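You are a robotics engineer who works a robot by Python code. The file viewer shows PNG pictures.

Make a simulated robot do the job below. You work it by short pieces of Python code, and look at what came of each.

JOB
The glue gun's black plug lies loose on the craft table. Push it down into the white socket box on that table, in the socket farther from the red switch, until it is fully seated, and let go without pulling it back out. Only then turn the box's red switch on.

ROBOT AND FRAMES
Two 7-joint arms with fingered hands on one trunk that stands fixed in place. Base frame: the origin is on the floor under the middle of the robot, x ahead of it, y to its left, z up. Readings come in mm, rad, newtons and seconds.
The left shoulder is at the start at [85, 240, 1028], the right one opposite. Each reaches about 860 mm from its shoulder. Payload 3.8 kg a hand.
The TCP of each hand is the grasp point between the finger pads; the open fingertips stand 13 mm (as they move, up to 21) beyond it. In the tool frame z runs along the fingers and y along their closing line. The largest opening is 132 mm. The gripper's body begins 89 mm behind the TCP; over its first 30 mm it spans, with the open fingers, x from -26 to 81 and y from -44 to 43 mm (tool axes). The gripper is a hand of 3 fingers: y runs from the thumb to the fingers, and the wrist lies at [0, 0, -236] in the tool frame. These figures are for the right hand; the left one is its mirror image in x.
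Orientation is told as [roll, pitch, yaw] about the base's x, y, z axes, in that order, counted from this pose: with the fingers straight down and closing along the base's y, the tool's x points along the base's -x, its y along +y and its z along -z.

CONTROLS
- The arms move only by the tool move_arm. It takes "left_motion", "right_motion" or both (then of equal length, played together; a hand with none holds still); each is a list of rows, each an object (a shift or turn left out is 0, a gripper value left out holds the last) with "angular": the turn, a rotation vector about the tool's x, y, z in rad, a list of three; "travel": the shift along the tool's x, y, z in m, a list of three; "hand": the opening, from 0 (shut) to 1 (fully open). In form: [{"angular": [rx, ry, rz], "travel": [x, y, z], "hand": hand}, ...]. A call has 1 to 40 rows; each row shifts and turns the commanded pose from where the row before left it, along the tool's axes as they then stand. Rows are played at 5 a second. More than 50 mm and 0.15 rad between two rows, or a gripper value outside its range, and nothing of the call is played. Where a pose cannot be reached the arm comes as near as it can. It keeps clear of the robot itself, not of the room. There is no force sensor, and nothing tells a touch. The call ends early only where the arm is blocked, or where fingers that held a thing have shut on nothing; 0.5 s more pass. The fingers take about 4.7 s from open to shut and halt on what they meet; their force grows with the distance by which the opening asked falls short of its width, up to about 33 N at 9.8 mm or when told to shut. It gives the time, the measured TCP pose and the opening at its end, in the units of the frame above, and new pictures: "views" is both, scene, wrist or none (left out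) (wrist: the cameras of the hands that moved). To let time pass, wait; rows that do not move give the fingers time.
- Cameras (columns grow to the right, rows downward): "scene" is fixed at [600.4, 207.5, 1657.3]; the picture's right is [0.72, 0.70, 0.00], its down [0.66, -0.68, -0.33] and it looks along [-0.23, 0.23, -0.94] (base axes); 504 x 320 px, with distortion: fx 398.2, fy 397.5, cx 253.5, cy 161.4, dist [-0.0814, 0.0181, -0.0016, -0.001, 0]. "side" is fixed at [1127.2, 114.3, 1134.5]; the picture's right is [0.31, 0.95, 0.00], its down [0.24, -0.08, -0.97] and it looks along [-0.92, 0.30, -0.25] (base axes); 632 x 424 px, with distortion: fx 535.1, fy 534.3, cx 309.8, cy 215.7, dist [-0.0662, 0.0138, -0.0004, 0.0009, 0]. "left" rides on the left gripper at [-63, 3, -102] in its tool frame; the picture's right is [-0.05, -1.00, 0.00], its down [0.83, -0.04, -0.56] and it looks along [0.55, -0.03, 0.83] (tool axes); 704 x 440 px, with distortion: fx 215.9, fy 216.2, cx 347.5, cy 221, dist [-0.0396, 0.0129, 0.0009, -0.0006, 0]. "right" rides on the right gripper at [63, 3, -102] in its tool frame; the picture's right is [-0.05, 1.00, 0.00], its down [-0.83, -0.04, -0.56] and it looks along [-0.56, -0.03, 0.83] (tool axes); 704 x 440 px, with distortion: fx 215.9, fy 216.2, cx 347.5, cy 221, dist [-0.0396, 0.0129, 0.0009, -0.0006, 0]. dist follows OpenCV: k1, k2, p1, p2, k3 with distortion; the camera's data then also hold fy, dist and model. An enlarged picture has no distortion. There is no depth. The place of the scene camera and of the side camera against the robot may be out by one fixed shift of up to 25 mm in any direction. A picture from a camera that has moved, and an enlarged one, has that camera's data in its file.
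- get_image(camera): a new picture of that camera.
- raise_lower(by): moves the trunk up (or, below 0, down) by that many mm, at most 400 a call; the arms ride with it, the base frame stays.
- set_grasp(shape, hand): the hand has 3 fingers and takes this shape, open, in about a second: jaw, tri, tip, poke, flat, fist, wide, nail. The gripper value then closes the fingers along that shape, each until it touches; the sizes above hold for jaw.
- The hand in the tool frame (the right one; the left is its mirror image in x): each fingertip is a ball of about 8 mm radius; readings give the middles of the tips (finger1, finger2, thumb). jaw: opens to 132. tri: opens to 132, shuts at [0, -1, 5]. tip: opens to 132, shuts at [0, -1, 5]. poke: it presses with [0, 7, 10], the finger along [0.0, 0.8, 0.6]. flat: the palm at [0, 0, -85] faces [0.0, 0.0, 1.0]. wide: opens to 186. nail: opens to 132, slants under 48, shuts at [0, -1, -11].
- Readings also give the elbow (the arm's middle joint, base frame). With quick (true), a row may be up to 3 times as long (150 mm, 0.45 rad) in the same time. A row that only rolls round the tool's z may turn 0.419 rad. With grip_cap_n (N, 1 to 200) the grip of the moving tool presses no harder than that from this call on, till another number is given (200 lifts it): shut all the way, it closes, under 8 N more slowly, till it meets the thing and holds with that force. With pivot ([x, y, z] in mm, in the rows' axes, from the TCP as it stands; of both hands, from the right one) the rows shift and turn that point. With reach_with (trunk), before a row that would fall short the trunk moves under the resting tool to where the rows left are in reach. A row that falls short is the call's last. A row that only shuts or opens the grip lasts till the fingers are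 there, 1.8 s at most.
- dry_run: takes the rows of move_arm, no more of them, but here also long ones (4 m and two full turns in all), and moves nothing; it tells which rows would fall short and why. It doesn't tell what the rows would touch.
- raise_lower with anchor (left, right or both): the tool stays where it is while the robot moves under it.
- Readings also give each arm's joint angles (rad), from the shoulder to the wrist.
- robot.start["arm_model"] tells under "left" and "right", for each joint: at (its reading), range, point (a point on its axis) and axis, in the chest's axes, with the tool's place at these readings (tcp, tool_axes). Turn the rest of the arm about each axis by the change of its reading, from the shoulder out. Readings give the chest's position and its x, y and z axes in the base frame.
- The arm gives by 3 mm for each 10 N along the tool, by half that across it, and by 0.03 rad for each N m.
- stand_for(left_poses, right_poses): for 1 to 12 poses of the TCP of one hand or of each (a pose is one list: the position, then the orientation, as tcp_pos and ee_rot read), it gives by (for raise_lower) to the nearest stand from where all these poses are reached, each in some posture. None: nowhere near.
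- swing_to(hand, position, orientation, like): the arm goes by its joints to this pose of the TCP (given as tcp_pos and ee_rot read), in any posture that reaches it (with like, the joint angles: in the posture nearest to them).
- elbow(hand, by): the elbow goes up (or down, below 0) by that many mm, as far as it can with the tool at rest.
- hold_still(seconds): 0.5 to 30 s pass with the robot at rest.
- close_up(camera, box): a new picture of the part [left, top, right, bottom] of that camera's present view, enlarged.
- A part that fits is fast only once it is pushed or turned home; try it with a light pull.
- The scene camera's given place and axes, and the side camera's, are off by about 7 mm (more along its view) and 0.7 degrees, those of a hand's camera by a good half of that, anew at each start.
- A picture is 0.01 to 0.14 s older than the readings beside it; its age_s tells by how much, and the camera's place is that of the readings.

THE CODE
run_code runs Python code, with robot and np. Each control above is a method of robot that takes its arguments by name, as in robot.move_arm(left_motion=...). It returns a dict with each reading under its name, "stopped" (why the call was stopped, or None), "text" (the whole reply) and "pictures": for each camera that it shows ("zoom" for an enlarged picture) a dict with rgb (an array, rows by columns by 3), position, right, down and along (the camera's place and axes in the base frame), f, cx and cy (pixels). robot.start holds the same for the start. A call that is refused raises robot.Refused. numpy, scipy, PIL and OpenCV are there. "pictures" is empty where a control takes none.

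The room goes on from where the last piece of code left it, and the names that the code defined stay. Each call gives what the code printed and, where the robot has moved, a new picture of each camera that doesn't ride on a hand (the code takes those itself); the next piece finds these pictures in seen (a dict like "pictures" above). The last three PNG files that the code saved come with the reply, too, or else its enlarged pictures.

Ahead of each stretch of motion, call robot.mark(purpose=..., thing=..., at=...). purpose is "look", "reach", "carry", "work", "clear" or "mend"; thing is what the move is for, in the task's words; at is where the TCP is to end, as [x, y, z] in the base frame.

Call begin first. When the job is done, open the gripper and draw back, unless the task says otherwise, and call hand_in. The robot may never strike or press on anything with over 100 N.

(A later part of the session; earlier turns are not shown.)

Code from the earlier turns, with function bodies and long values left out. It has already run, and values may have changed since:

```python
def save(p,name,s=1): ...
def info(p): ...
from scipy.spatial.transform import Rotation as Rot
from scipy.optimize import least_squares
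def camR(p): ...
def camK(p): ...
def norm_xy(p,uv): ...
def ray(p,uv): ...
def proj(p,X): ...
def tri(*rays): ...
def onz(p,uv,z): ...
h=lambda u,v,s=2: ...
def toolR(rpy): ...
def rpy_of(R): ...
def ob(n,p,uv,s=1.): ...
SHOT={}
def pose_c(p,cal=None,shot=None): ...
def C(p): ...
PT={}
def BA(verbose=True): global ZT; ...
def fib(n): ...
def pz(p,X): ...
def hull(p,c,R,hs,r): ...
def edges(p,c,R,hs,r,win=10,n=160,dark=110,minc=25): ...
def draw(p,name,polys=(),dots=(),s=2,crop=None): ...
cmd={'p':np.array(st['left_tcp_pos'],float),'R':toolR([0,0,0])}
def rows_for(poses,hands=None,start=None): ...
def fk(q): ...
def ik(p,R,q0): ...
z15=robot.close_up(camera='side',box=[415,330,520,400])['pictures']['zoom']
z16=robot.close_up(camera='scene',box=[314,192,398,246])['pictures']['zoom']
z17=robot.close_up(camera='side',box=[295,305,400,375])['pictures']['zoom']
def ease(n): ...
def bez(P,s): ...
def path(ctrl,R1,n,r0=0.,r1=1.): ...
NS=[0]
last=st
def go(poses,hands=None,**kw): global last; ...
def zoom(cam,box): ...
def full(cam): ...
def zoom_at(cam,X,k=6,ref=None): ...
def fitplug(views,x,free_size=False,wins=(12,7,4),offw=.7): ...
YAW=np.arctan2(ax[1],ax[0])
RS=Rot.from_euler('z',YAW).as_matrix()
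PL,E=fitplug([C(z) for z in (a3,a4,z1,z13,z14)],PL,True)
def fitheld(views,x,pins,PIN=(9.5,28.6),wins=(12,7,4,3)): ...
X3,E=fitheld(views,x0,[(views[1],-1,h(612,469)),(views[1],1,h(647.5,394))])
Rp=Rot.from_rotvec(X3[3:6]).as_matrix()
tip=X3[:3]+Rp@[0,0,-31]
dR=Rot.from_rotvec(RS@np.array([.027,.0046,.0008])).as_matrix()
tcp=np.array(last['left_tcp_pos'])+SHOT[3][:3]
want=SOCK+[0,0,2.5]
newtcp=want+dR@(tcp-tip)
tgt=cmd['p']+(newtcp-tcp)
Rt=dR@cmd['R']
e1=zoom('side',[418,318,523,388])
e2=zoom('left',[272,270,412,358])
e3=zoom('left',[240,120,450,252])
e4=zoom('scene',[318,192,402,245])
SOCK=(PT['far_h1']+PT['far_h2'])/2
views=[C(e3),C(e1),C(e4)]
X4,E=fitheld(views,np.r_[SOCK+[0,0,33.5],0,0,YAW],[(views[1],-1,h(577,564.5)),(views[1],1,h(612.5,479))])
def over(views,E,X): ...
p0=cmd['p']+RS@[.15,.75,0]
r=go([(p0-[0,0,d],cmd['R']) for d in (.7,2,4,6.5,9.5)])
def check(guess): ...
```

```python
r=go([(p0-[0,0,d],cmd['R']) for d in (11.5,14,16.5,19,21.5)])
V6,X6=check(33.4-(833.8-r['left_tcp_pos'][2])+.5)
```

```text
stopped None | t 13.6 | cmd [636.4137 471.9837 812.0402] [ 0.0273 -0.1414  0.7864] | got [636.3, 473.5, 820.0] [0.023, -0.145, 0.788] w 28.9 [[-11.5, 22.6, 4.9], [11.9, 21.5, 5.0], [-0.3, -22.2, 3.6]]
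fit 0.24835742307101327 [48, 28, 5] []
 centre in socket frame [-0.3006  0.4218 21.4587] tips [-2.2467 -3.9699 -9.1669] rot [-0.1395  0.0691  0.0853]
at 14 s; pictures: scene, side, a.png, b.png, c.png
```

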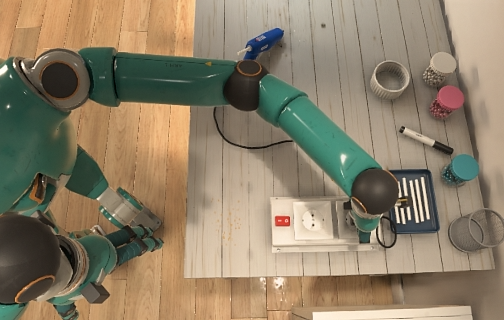

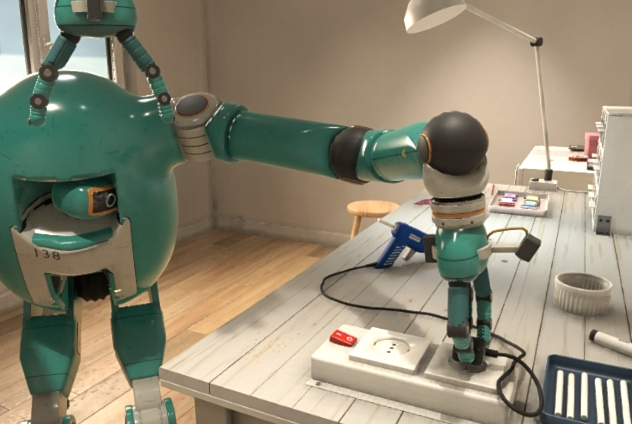

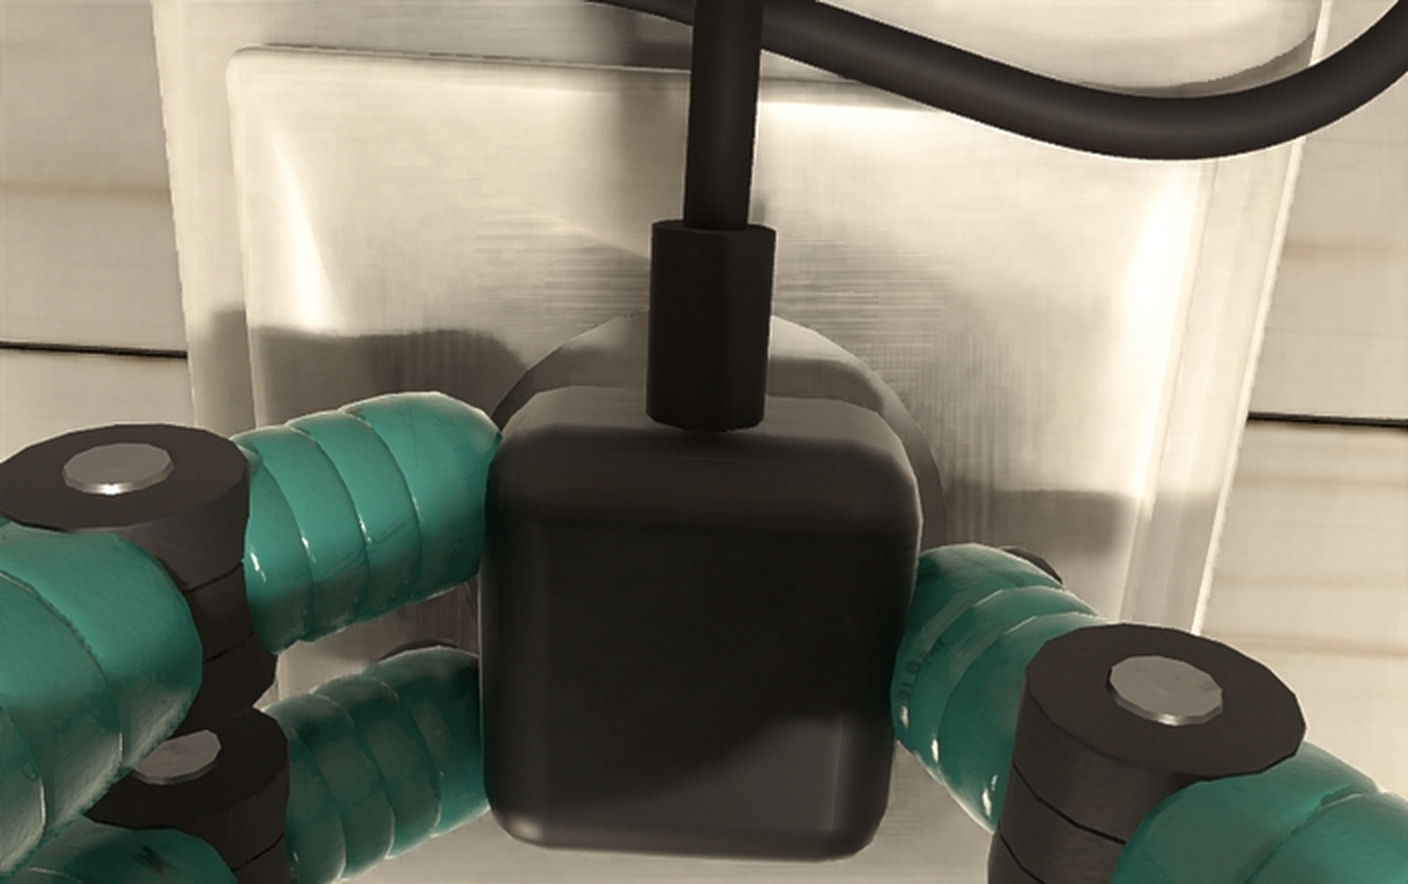

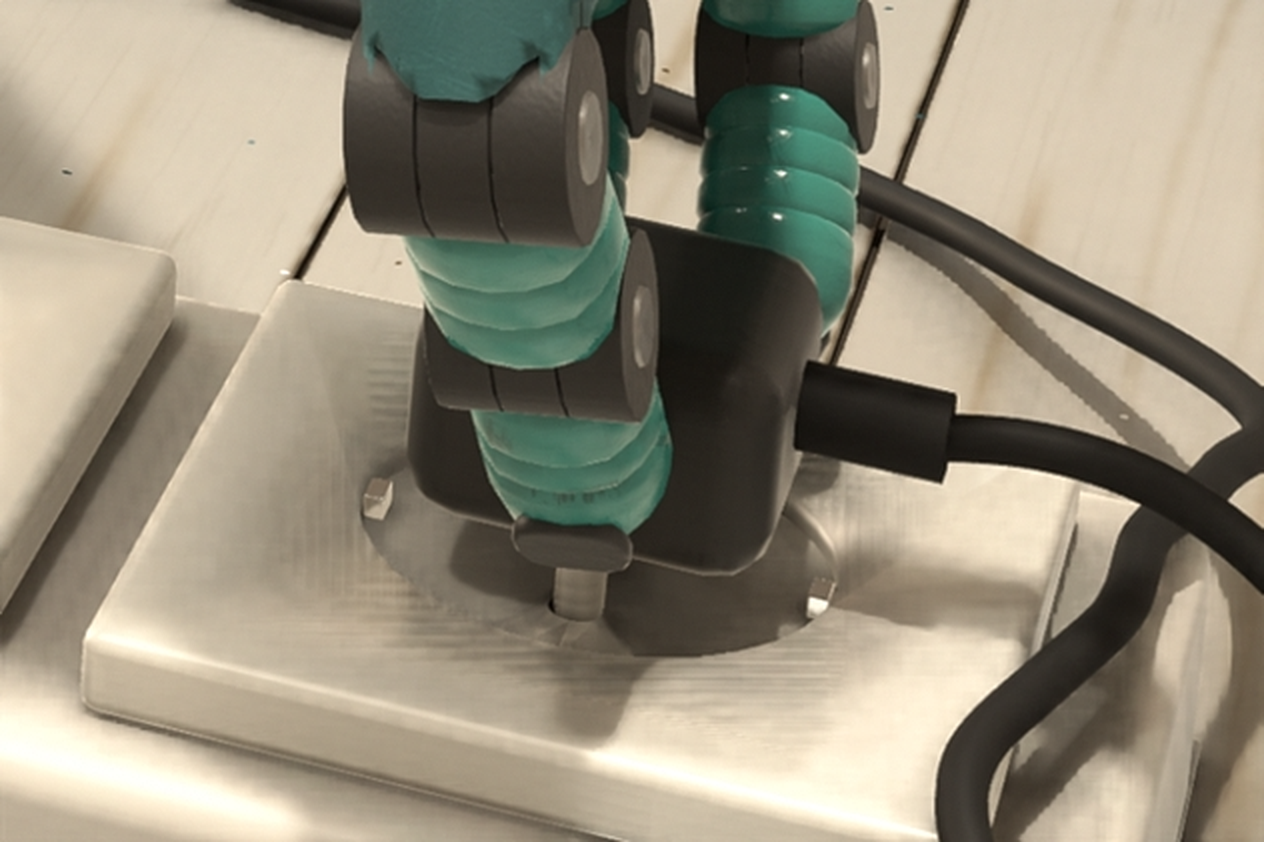

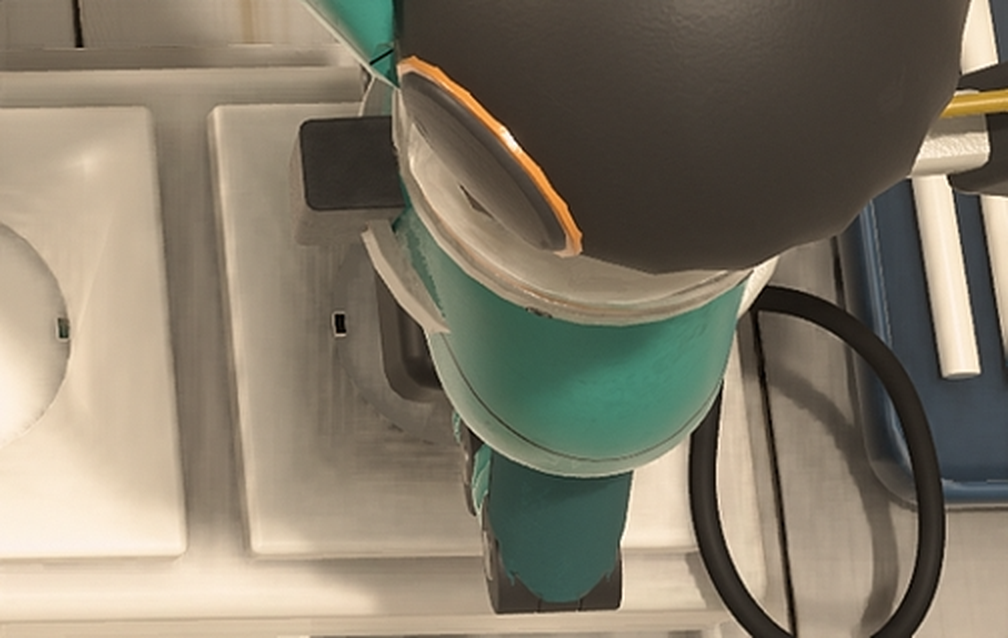

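```python
r=go([(p0-[0,0,d],cmd['R']) for d in (23.5,26,28.5,30.5,32)])
def check2(guess):
    g1=zoom('side',[418,318,523,388]); g3=zoom('left',[240,120,450,252]); g4=zoom('scene',[318,192,402,245])
    views=[C(g3),C(g1),C(g4)]
    for p,n in zip(views,'abc'):
        draw(p,n+'.png',[hull(p,SOCK+[0,0,guess],RS,PL[6:9],PL[9])[0]])
    return views
V7=check2(12)
```

```text
stopped None | t 14.8 | cmd [636.4137 471.9837 801.5402] [ 0.0273 -0.1414  0.7864] | got [637.0, 473.3, 812.4] [0.024, -0.149, 0.789] w 29.8 [[-11.5, 23.6, 5.0], [11.3, 23.3, 4.7], [-0.6, -20.9, 3.0]]
at 15 s; pictures: scene, side, a.png, b.png, c.png
```

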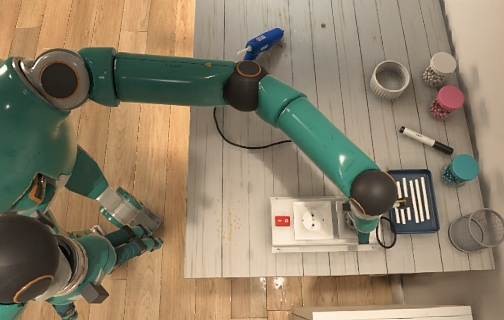

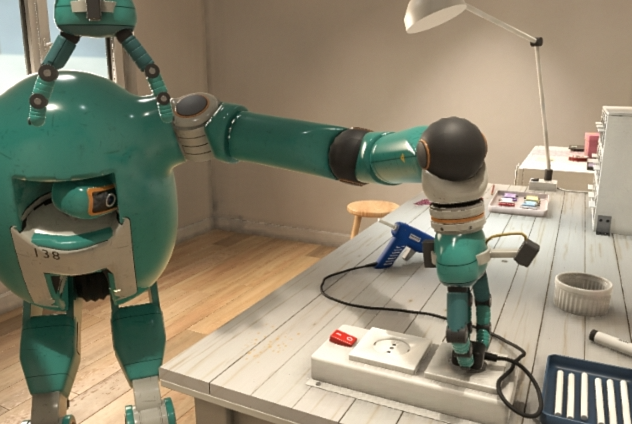

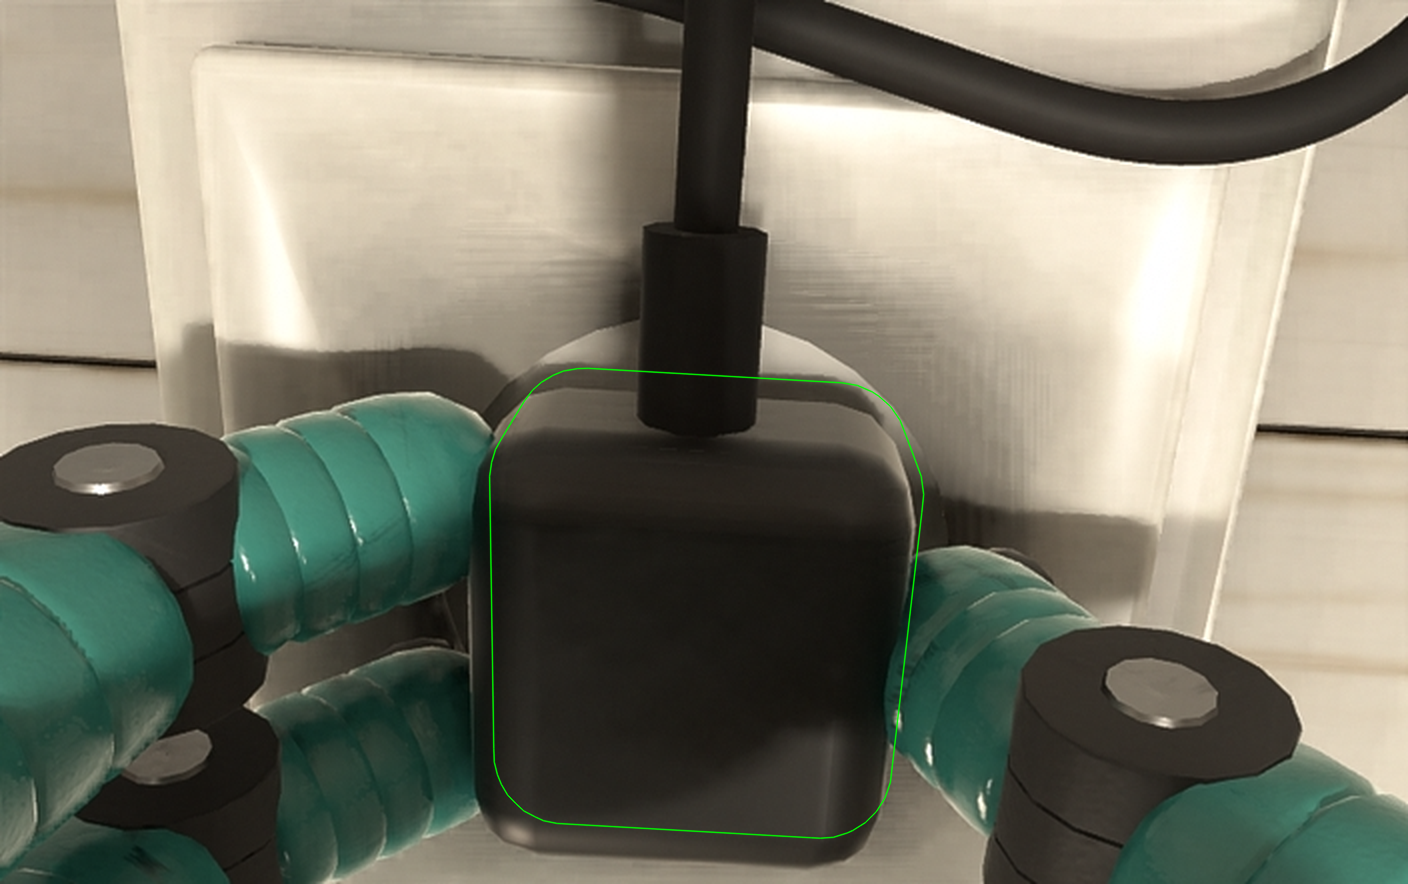

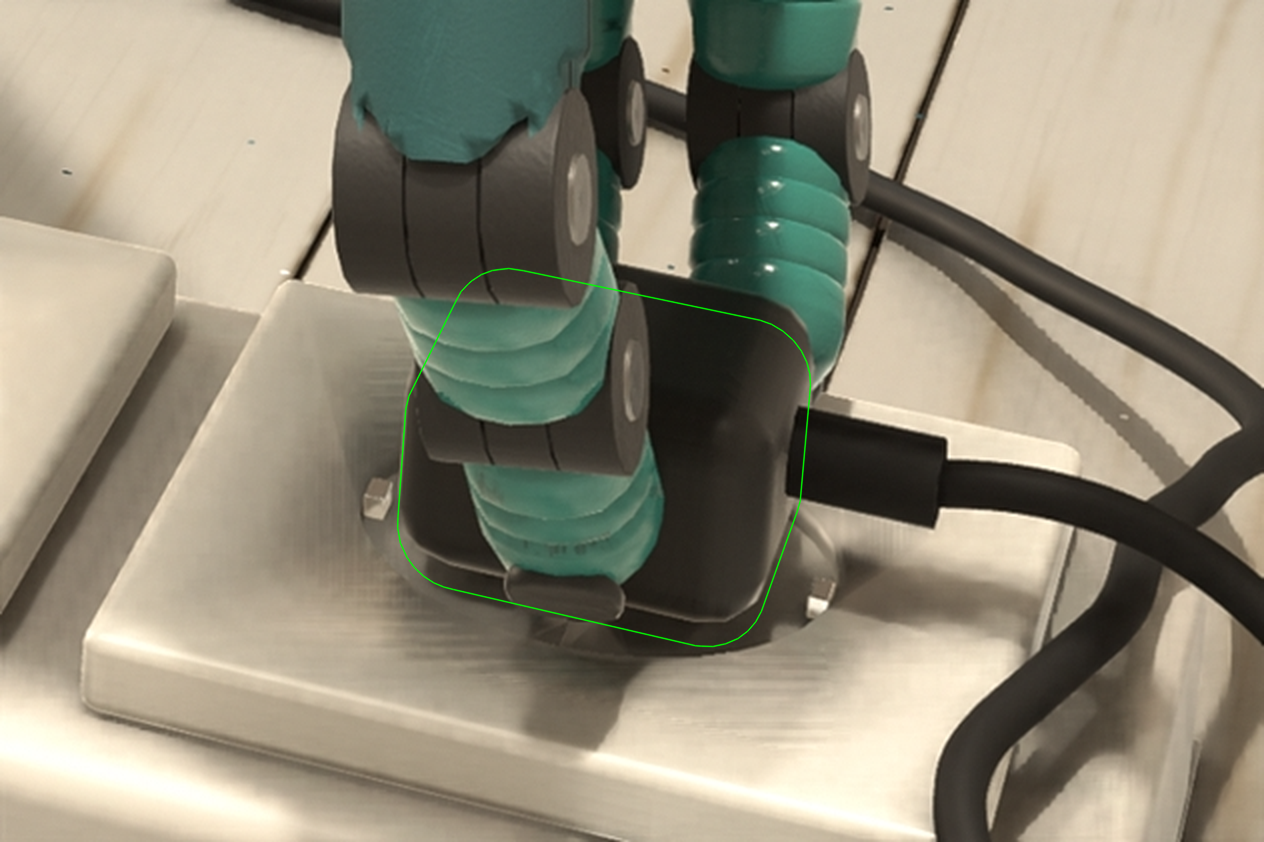

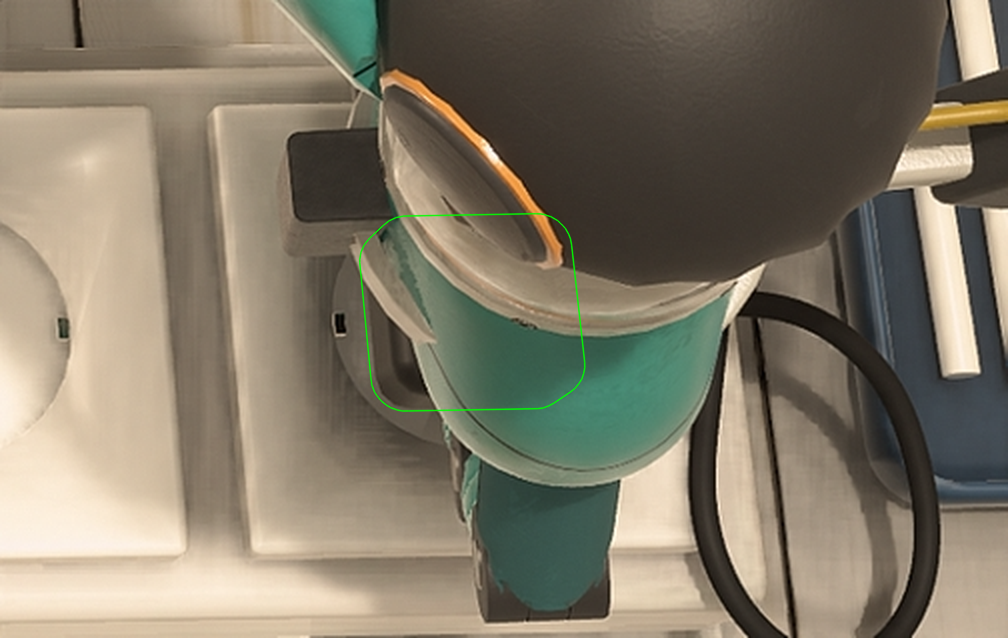

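```python
r=go([(p0+RS@[.3,0,0]-[0,0,d],cmd['R']) for d in (34,36,38)])
V8=check2(12)
```

```text
stopped None | t 15.6 | cmd [636.6253 472.1964 795.5402] [ 0.0273 -0.1414  0.7864] | got [637.1, 472.8, 812.5] [0.023, -0.151, 0.79] w 31.0 [[-11.5, 23.6, 5.0], [11.3, 23.3, 4.7], [-0.6, -20.9, 3.0]]
at 16 s; pictures: scene, side, a.png, b.png, c.png
```

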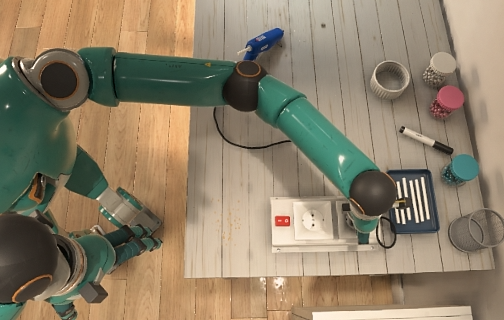

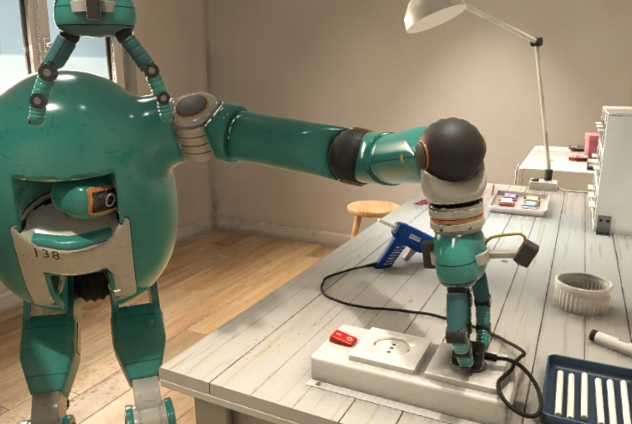

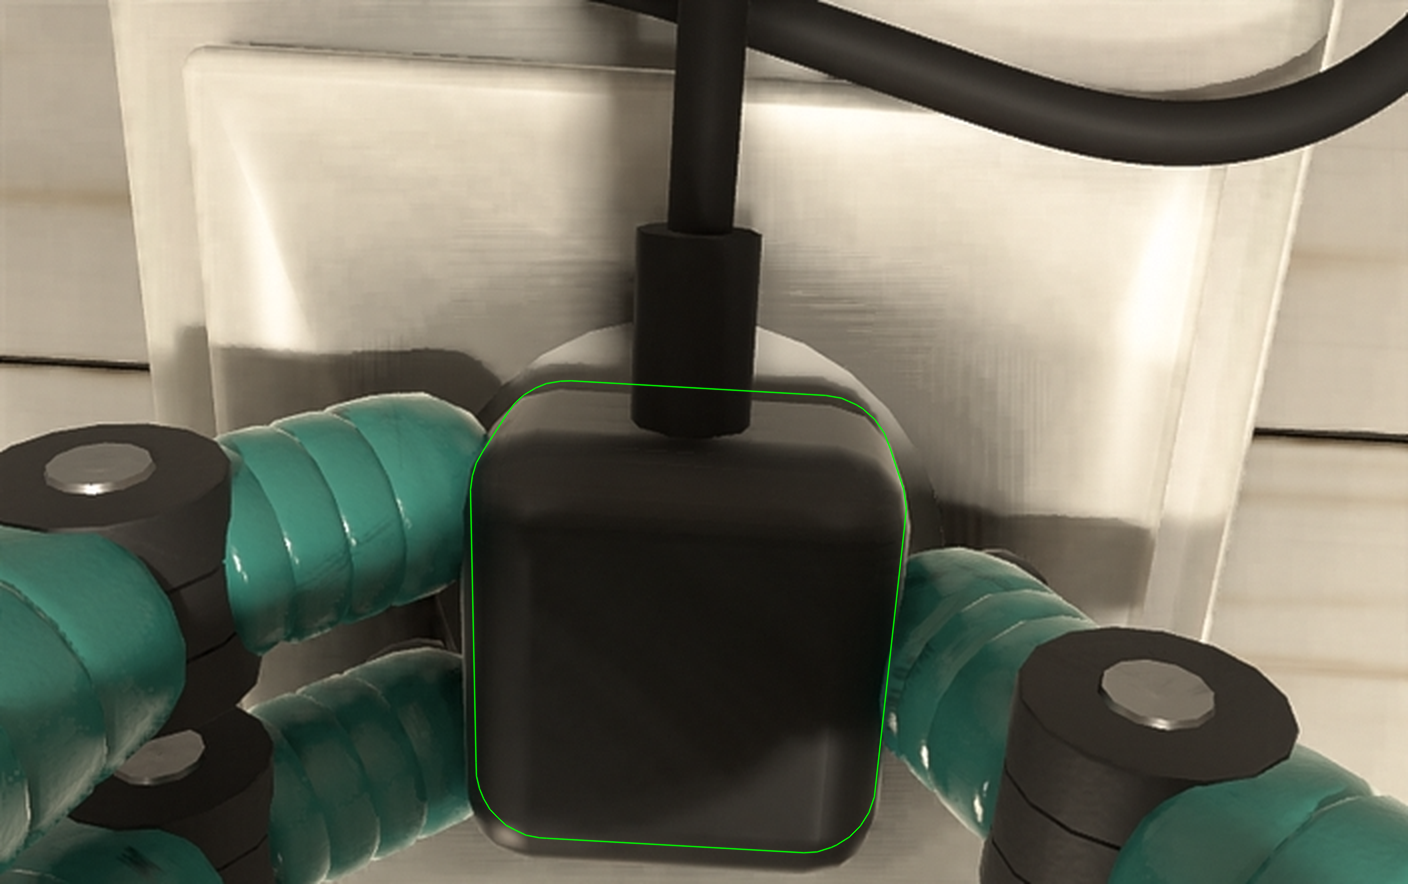

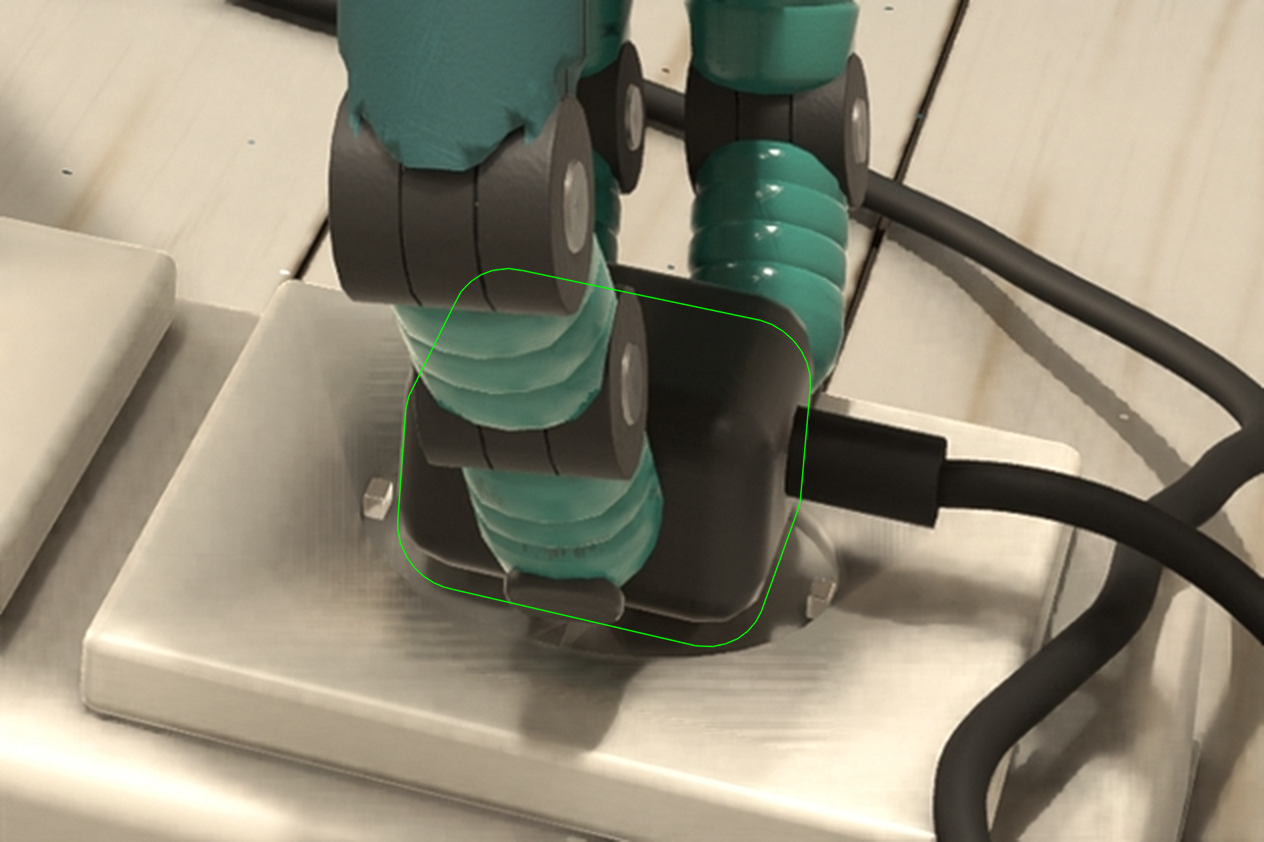

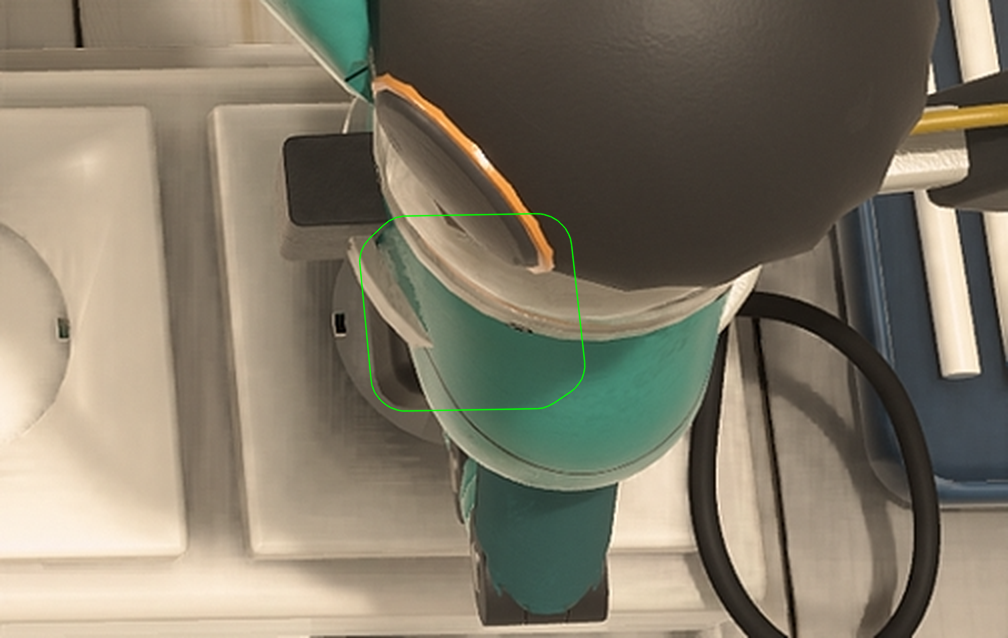

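```python
def fitz(p,z0=15):
    z=z0
    for win in (8,4,3):
        e=edges(p,SOCK+[0,0,z],RS,PL[6:9],PL[9],win,n=300,dark=100,minc=18)
        def f(y):
            V,eq=hull(p,SOCK+RS@[y[1],0,y[0]],RS,PL[6:9],PL[9]); return (e@eq[:,:2].T+eq[:,2]).max(1)
        res=least_squares(f,[z,0.01],loss='cauchy',f_scale=.6); z=res.x[0]
    return res.x,e
y,e=fitz(V8[1]); print('plug bottom above hole plane',y[0]-PL[8],y[1],len(e))
draw(V8[1],'a.png',[hull(V8[1],SOCK+[0,0,y[0]],RS,PL[6:9],PL[9])[0]],e)
# height of the plate: clip tops / rim
print('clip top',tri(ray(C(z15),h(412,347)),ray(C(z16),h(582,477,3)))[0]-SOCK, tri(ray(C(z15),h(856,447)),ray(C(z16),h(935,472,3)))[0]-SOCK)
print('rim',tri(ray(C(z17),h(962,456)),ray(C(e2),h(673,463)))[0]-SOCK)
Rm=toolR(last['left_ee_rot']); print('tips',(np.array(last['left_tcp_pos'])+np.array(last['left_fingertips'])@Rm.T-SOCK)@RS)
k=zoom_at('right',SOCK+[0,0,12],6); draw(k,'b.png',[hull(C(k),SOCK+[0,0,y[0]],RS,PL[6:9],PL[9])[0]])
```

```text
plug bottom above hole plane 3.030228837546833 0.10159752681385356 101
clip top [-15.6962 -15.5374   2.2956] [15.6111 15.6804  2.4518]
rim [-82.5361 -82.9986   2.458 ]
tips [[ 11.2899  22.8113  17.7382]
 [-11.294   22.4576  14.5982]
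 [  0.4596 -21.7455  17.0635]]
at 16 s; pictures: a.png, b.png
```

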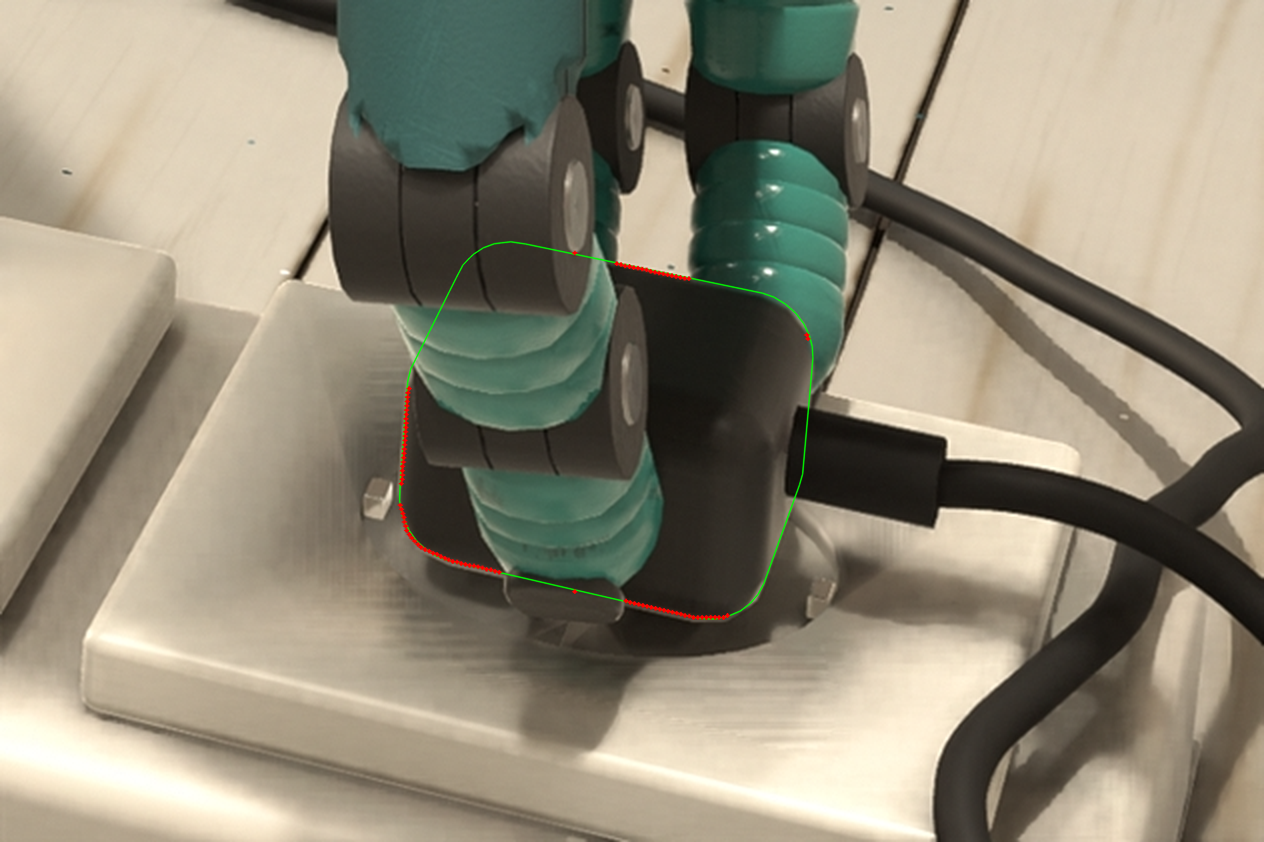

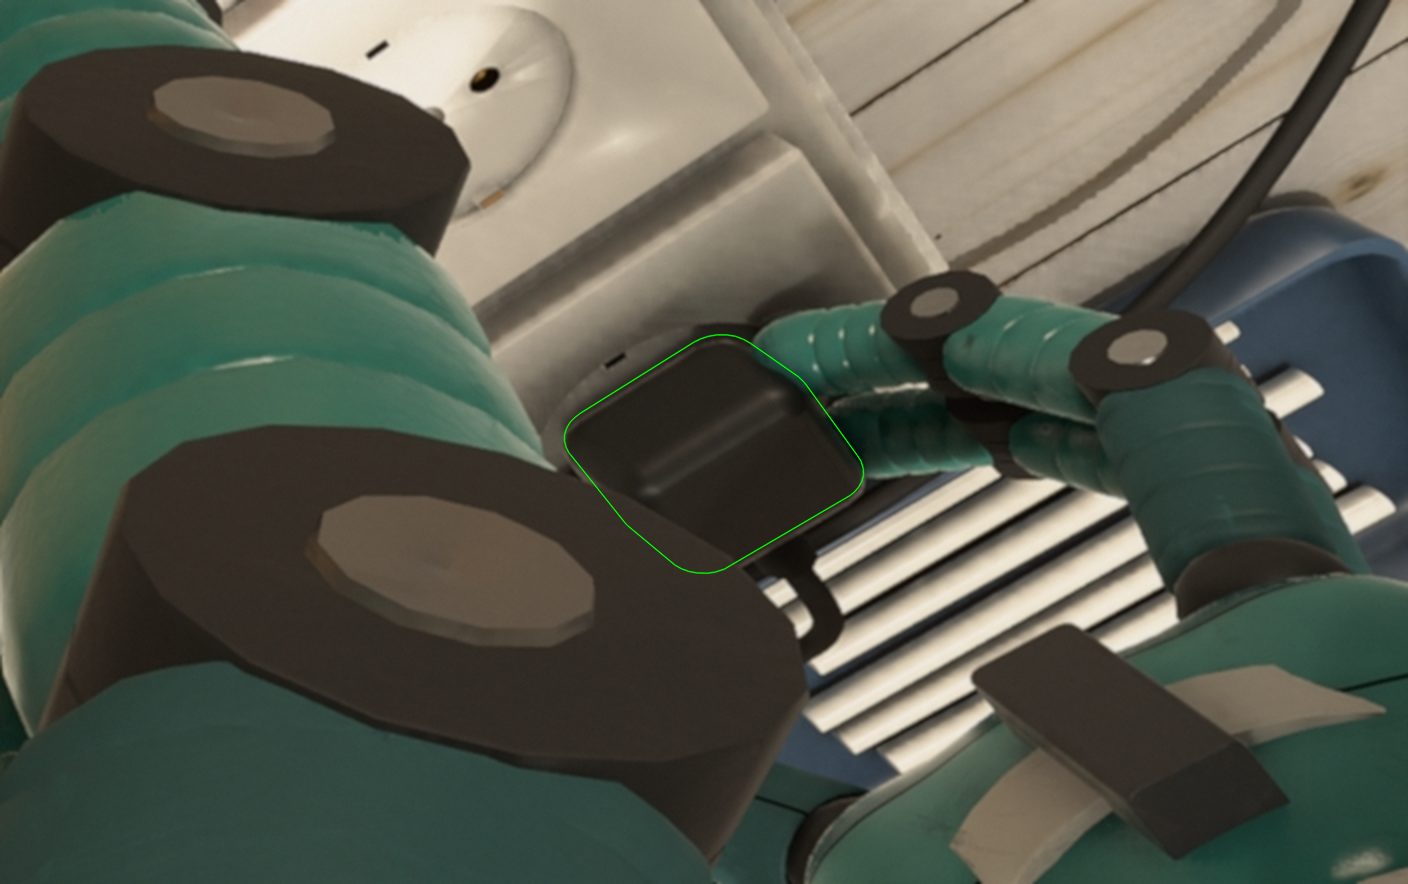

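```python
tgt=np.array([p0[0],p0[1],816.])
robot.mark(purpose='work',thing="the glue gun's black plug",at=list(map(float,tgt)))
r=go(path([tgt],cmd['R'],4))
V9=check2(15.03); y,e=fitz(V9[1]); print(y[0]-PL[8],y[1])
```

```text
stopped None | t 16.6 | cmd [636.4137 471.9837 816.    ] [ 0.0273 -0.1414  0.7864] | got [637.5, 472.0, 814.1] [0.03, -0.141, 0.789] w 30.5 [[-11.5, 23.6, 5.0], [11.3, 23.3, 4.7], [-0.6, -20.9, 3.0]]
3.040673411644091 0.07278423586333244
at 17 s; pictures: scene, side, a.png, b.png, c.png
```

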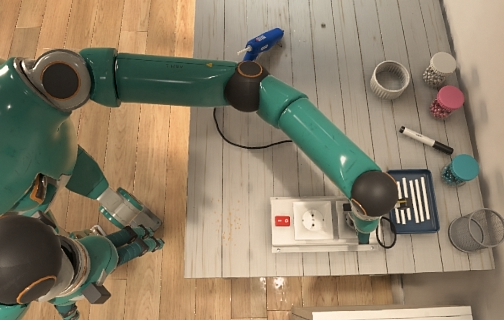

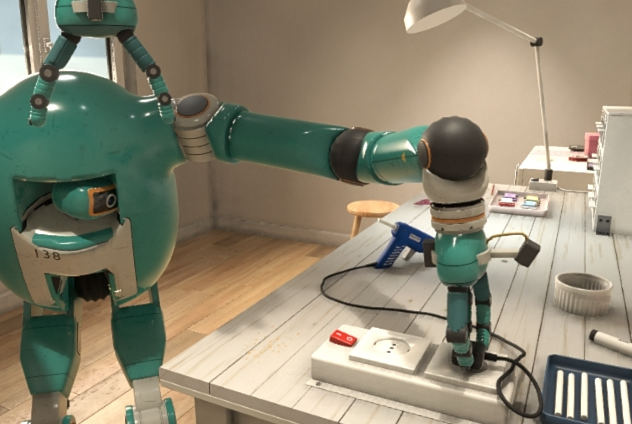

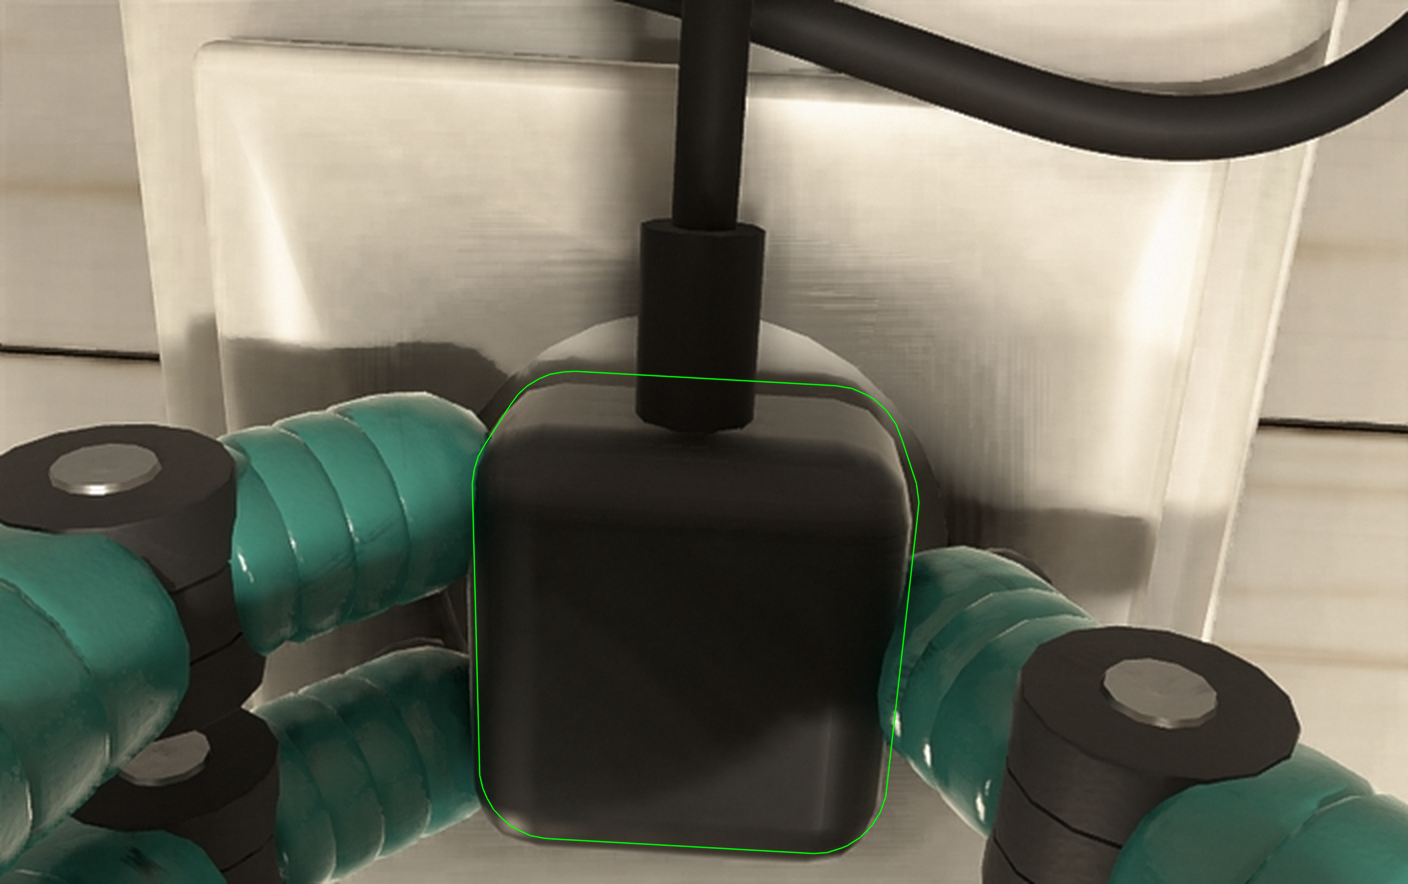

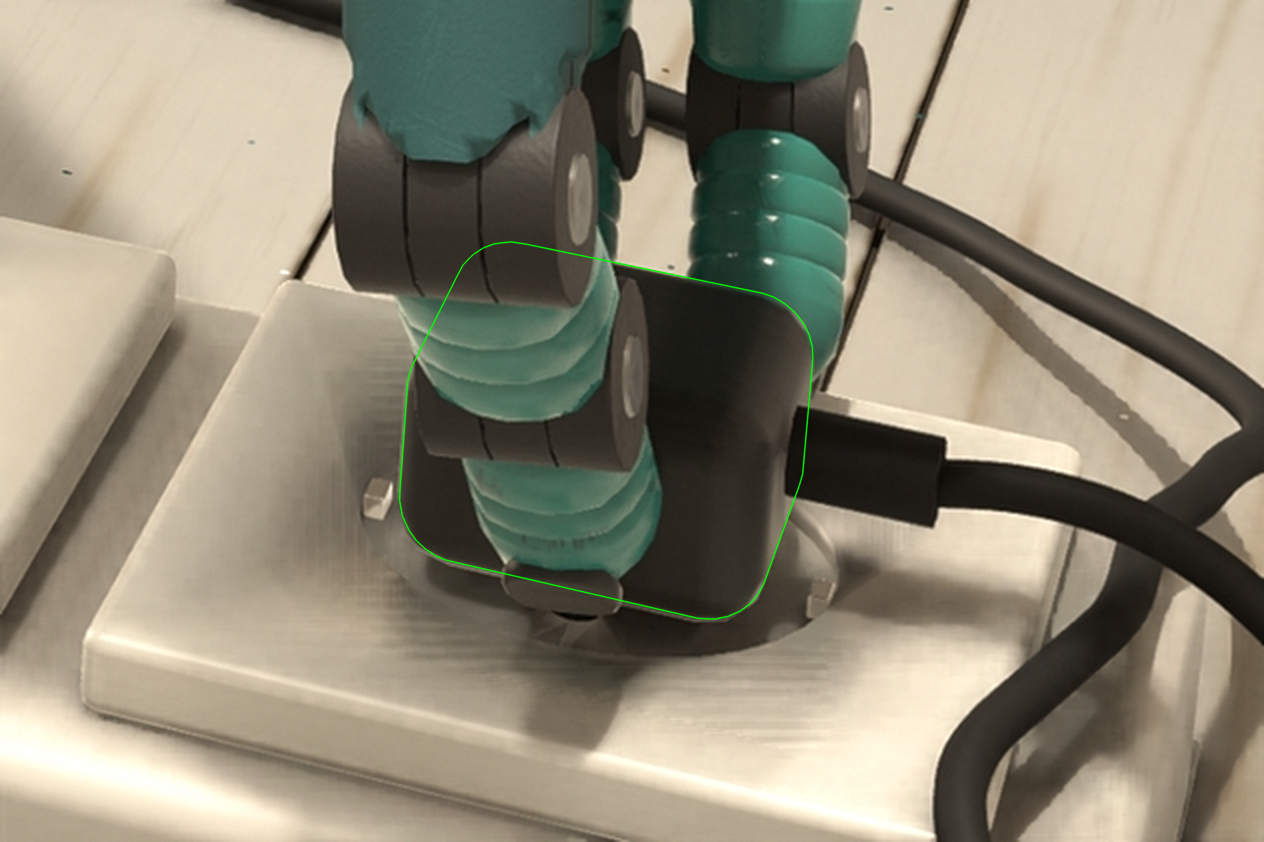

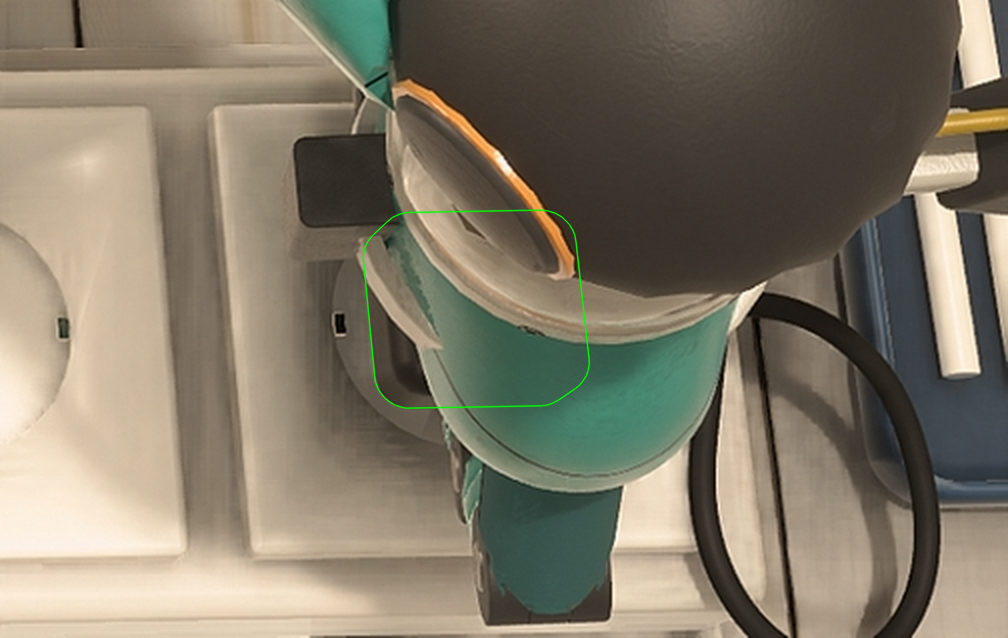

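```python
robot.mark(purpose='clear',thing="the glue gun's black plug",at=list(map(float,cmd['p'])))
r=go([(cmd['p'].copy(),cmd['R'])],hands=[.42])
assert r['left_gripper_width']>45
SWI,SWO=PT['sw_I'],PT['sw_O']; u=(SWI-SWO)/np.linalg.norm(SWI-SWO); press=(SWI+SWO)/2+u*9.5; print(press)
hv=press+[0,0,50]
robot.mark(purpose='reach',thing="the box's red switch",at=list(map(float,hv)))
r=go(path([cmd['p']+[-3,-3,60],hv+[15,15,25],hv],toolR([0,0,YAW]),10,.15,1))
r=robot.set_grasp(shape='poke',hand='left'); last=r; NS[0]+=1; print(r['text'])
g1=zoom('side',[418,318,523,388]); y,e=fitz(C(g1)); print(y[0]-PL[8],y[1]); save(g1,'a.png',2)
save(zoom('side',[250,230,460,370]),'b.png',2); save(full('left'),'c.png',2)
```

```text
stopped None | t 17.9 | cmd [636.4137 471.9837 816.    ] [ 0.0273 -0.1414  0.7864] | got [637.1, 472.4, 816.0] [0.028, -0.142, 0.786] w 54.6 [[-11.7, 34.5, 5.3], [12.0, 34.9, 5.1], [0.3, -35.6, 4.0]]
[516.9943 353.5673 796.0055]
stopped None | t 20.2 | cmd [516.9943 353.5673 846.0055] [0.     0.     0.7879] | got [516.1, 355.7, 846.4] [-0.004, 0.0, 0.791] w 54.2 [[-11.7, 34.5, 5.3], [12.0, 34.9, 5.1], [0.4, -37.0, 3.9]]
clock: 21.8
left_tcp_pos: [516.4, 355.9, 846.4]
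left_ee_rot: [-0.004, 0.0, 0.791]
left_gripper_width: 0.0
left_shape: poke
left_fingertips: [[-11.3, 16.2, -19.1], [12.4, 16.0, -18.9], [0.1, 25.0, -14.8]]
left_joint angles: [1.384, 1.421, -0.613, 1.747, -1.585, 1.768, -0.129]
left_elbow: [265.3, 510.4, 1025.3]
right_tcp_pos: [430.8, 86.2, 1083.8]
right_ee_rot: [-0.001, -0.001, 0.002]
right_gripper_width: 131.7
right_shape: jaw
right_fingertips: [[12.1, 73.4, 4.8], [-12.3, 74.5, 5.0], [0.0, -75.1, 3.7]]
right_joint angles: [2.475, 0.452, -0.99, 1.274, 1.868, -2.009, -0.068]
right_elbow: [386.7, -178.1, 1184.4]
trunk travel left (down, up): [-340.0, 142.0]
chest position: [48.6, 0.1, 1040.0]
chest axes: [[0.8678, 0.0, -0.497], [0.0, 1.0, 0.0], [0.497, 0.0, 0.8678]]
2.971985782470174 -0.007806021926525236
at 22 s; pictures: scene, side, a.png, b.png, c.png
```

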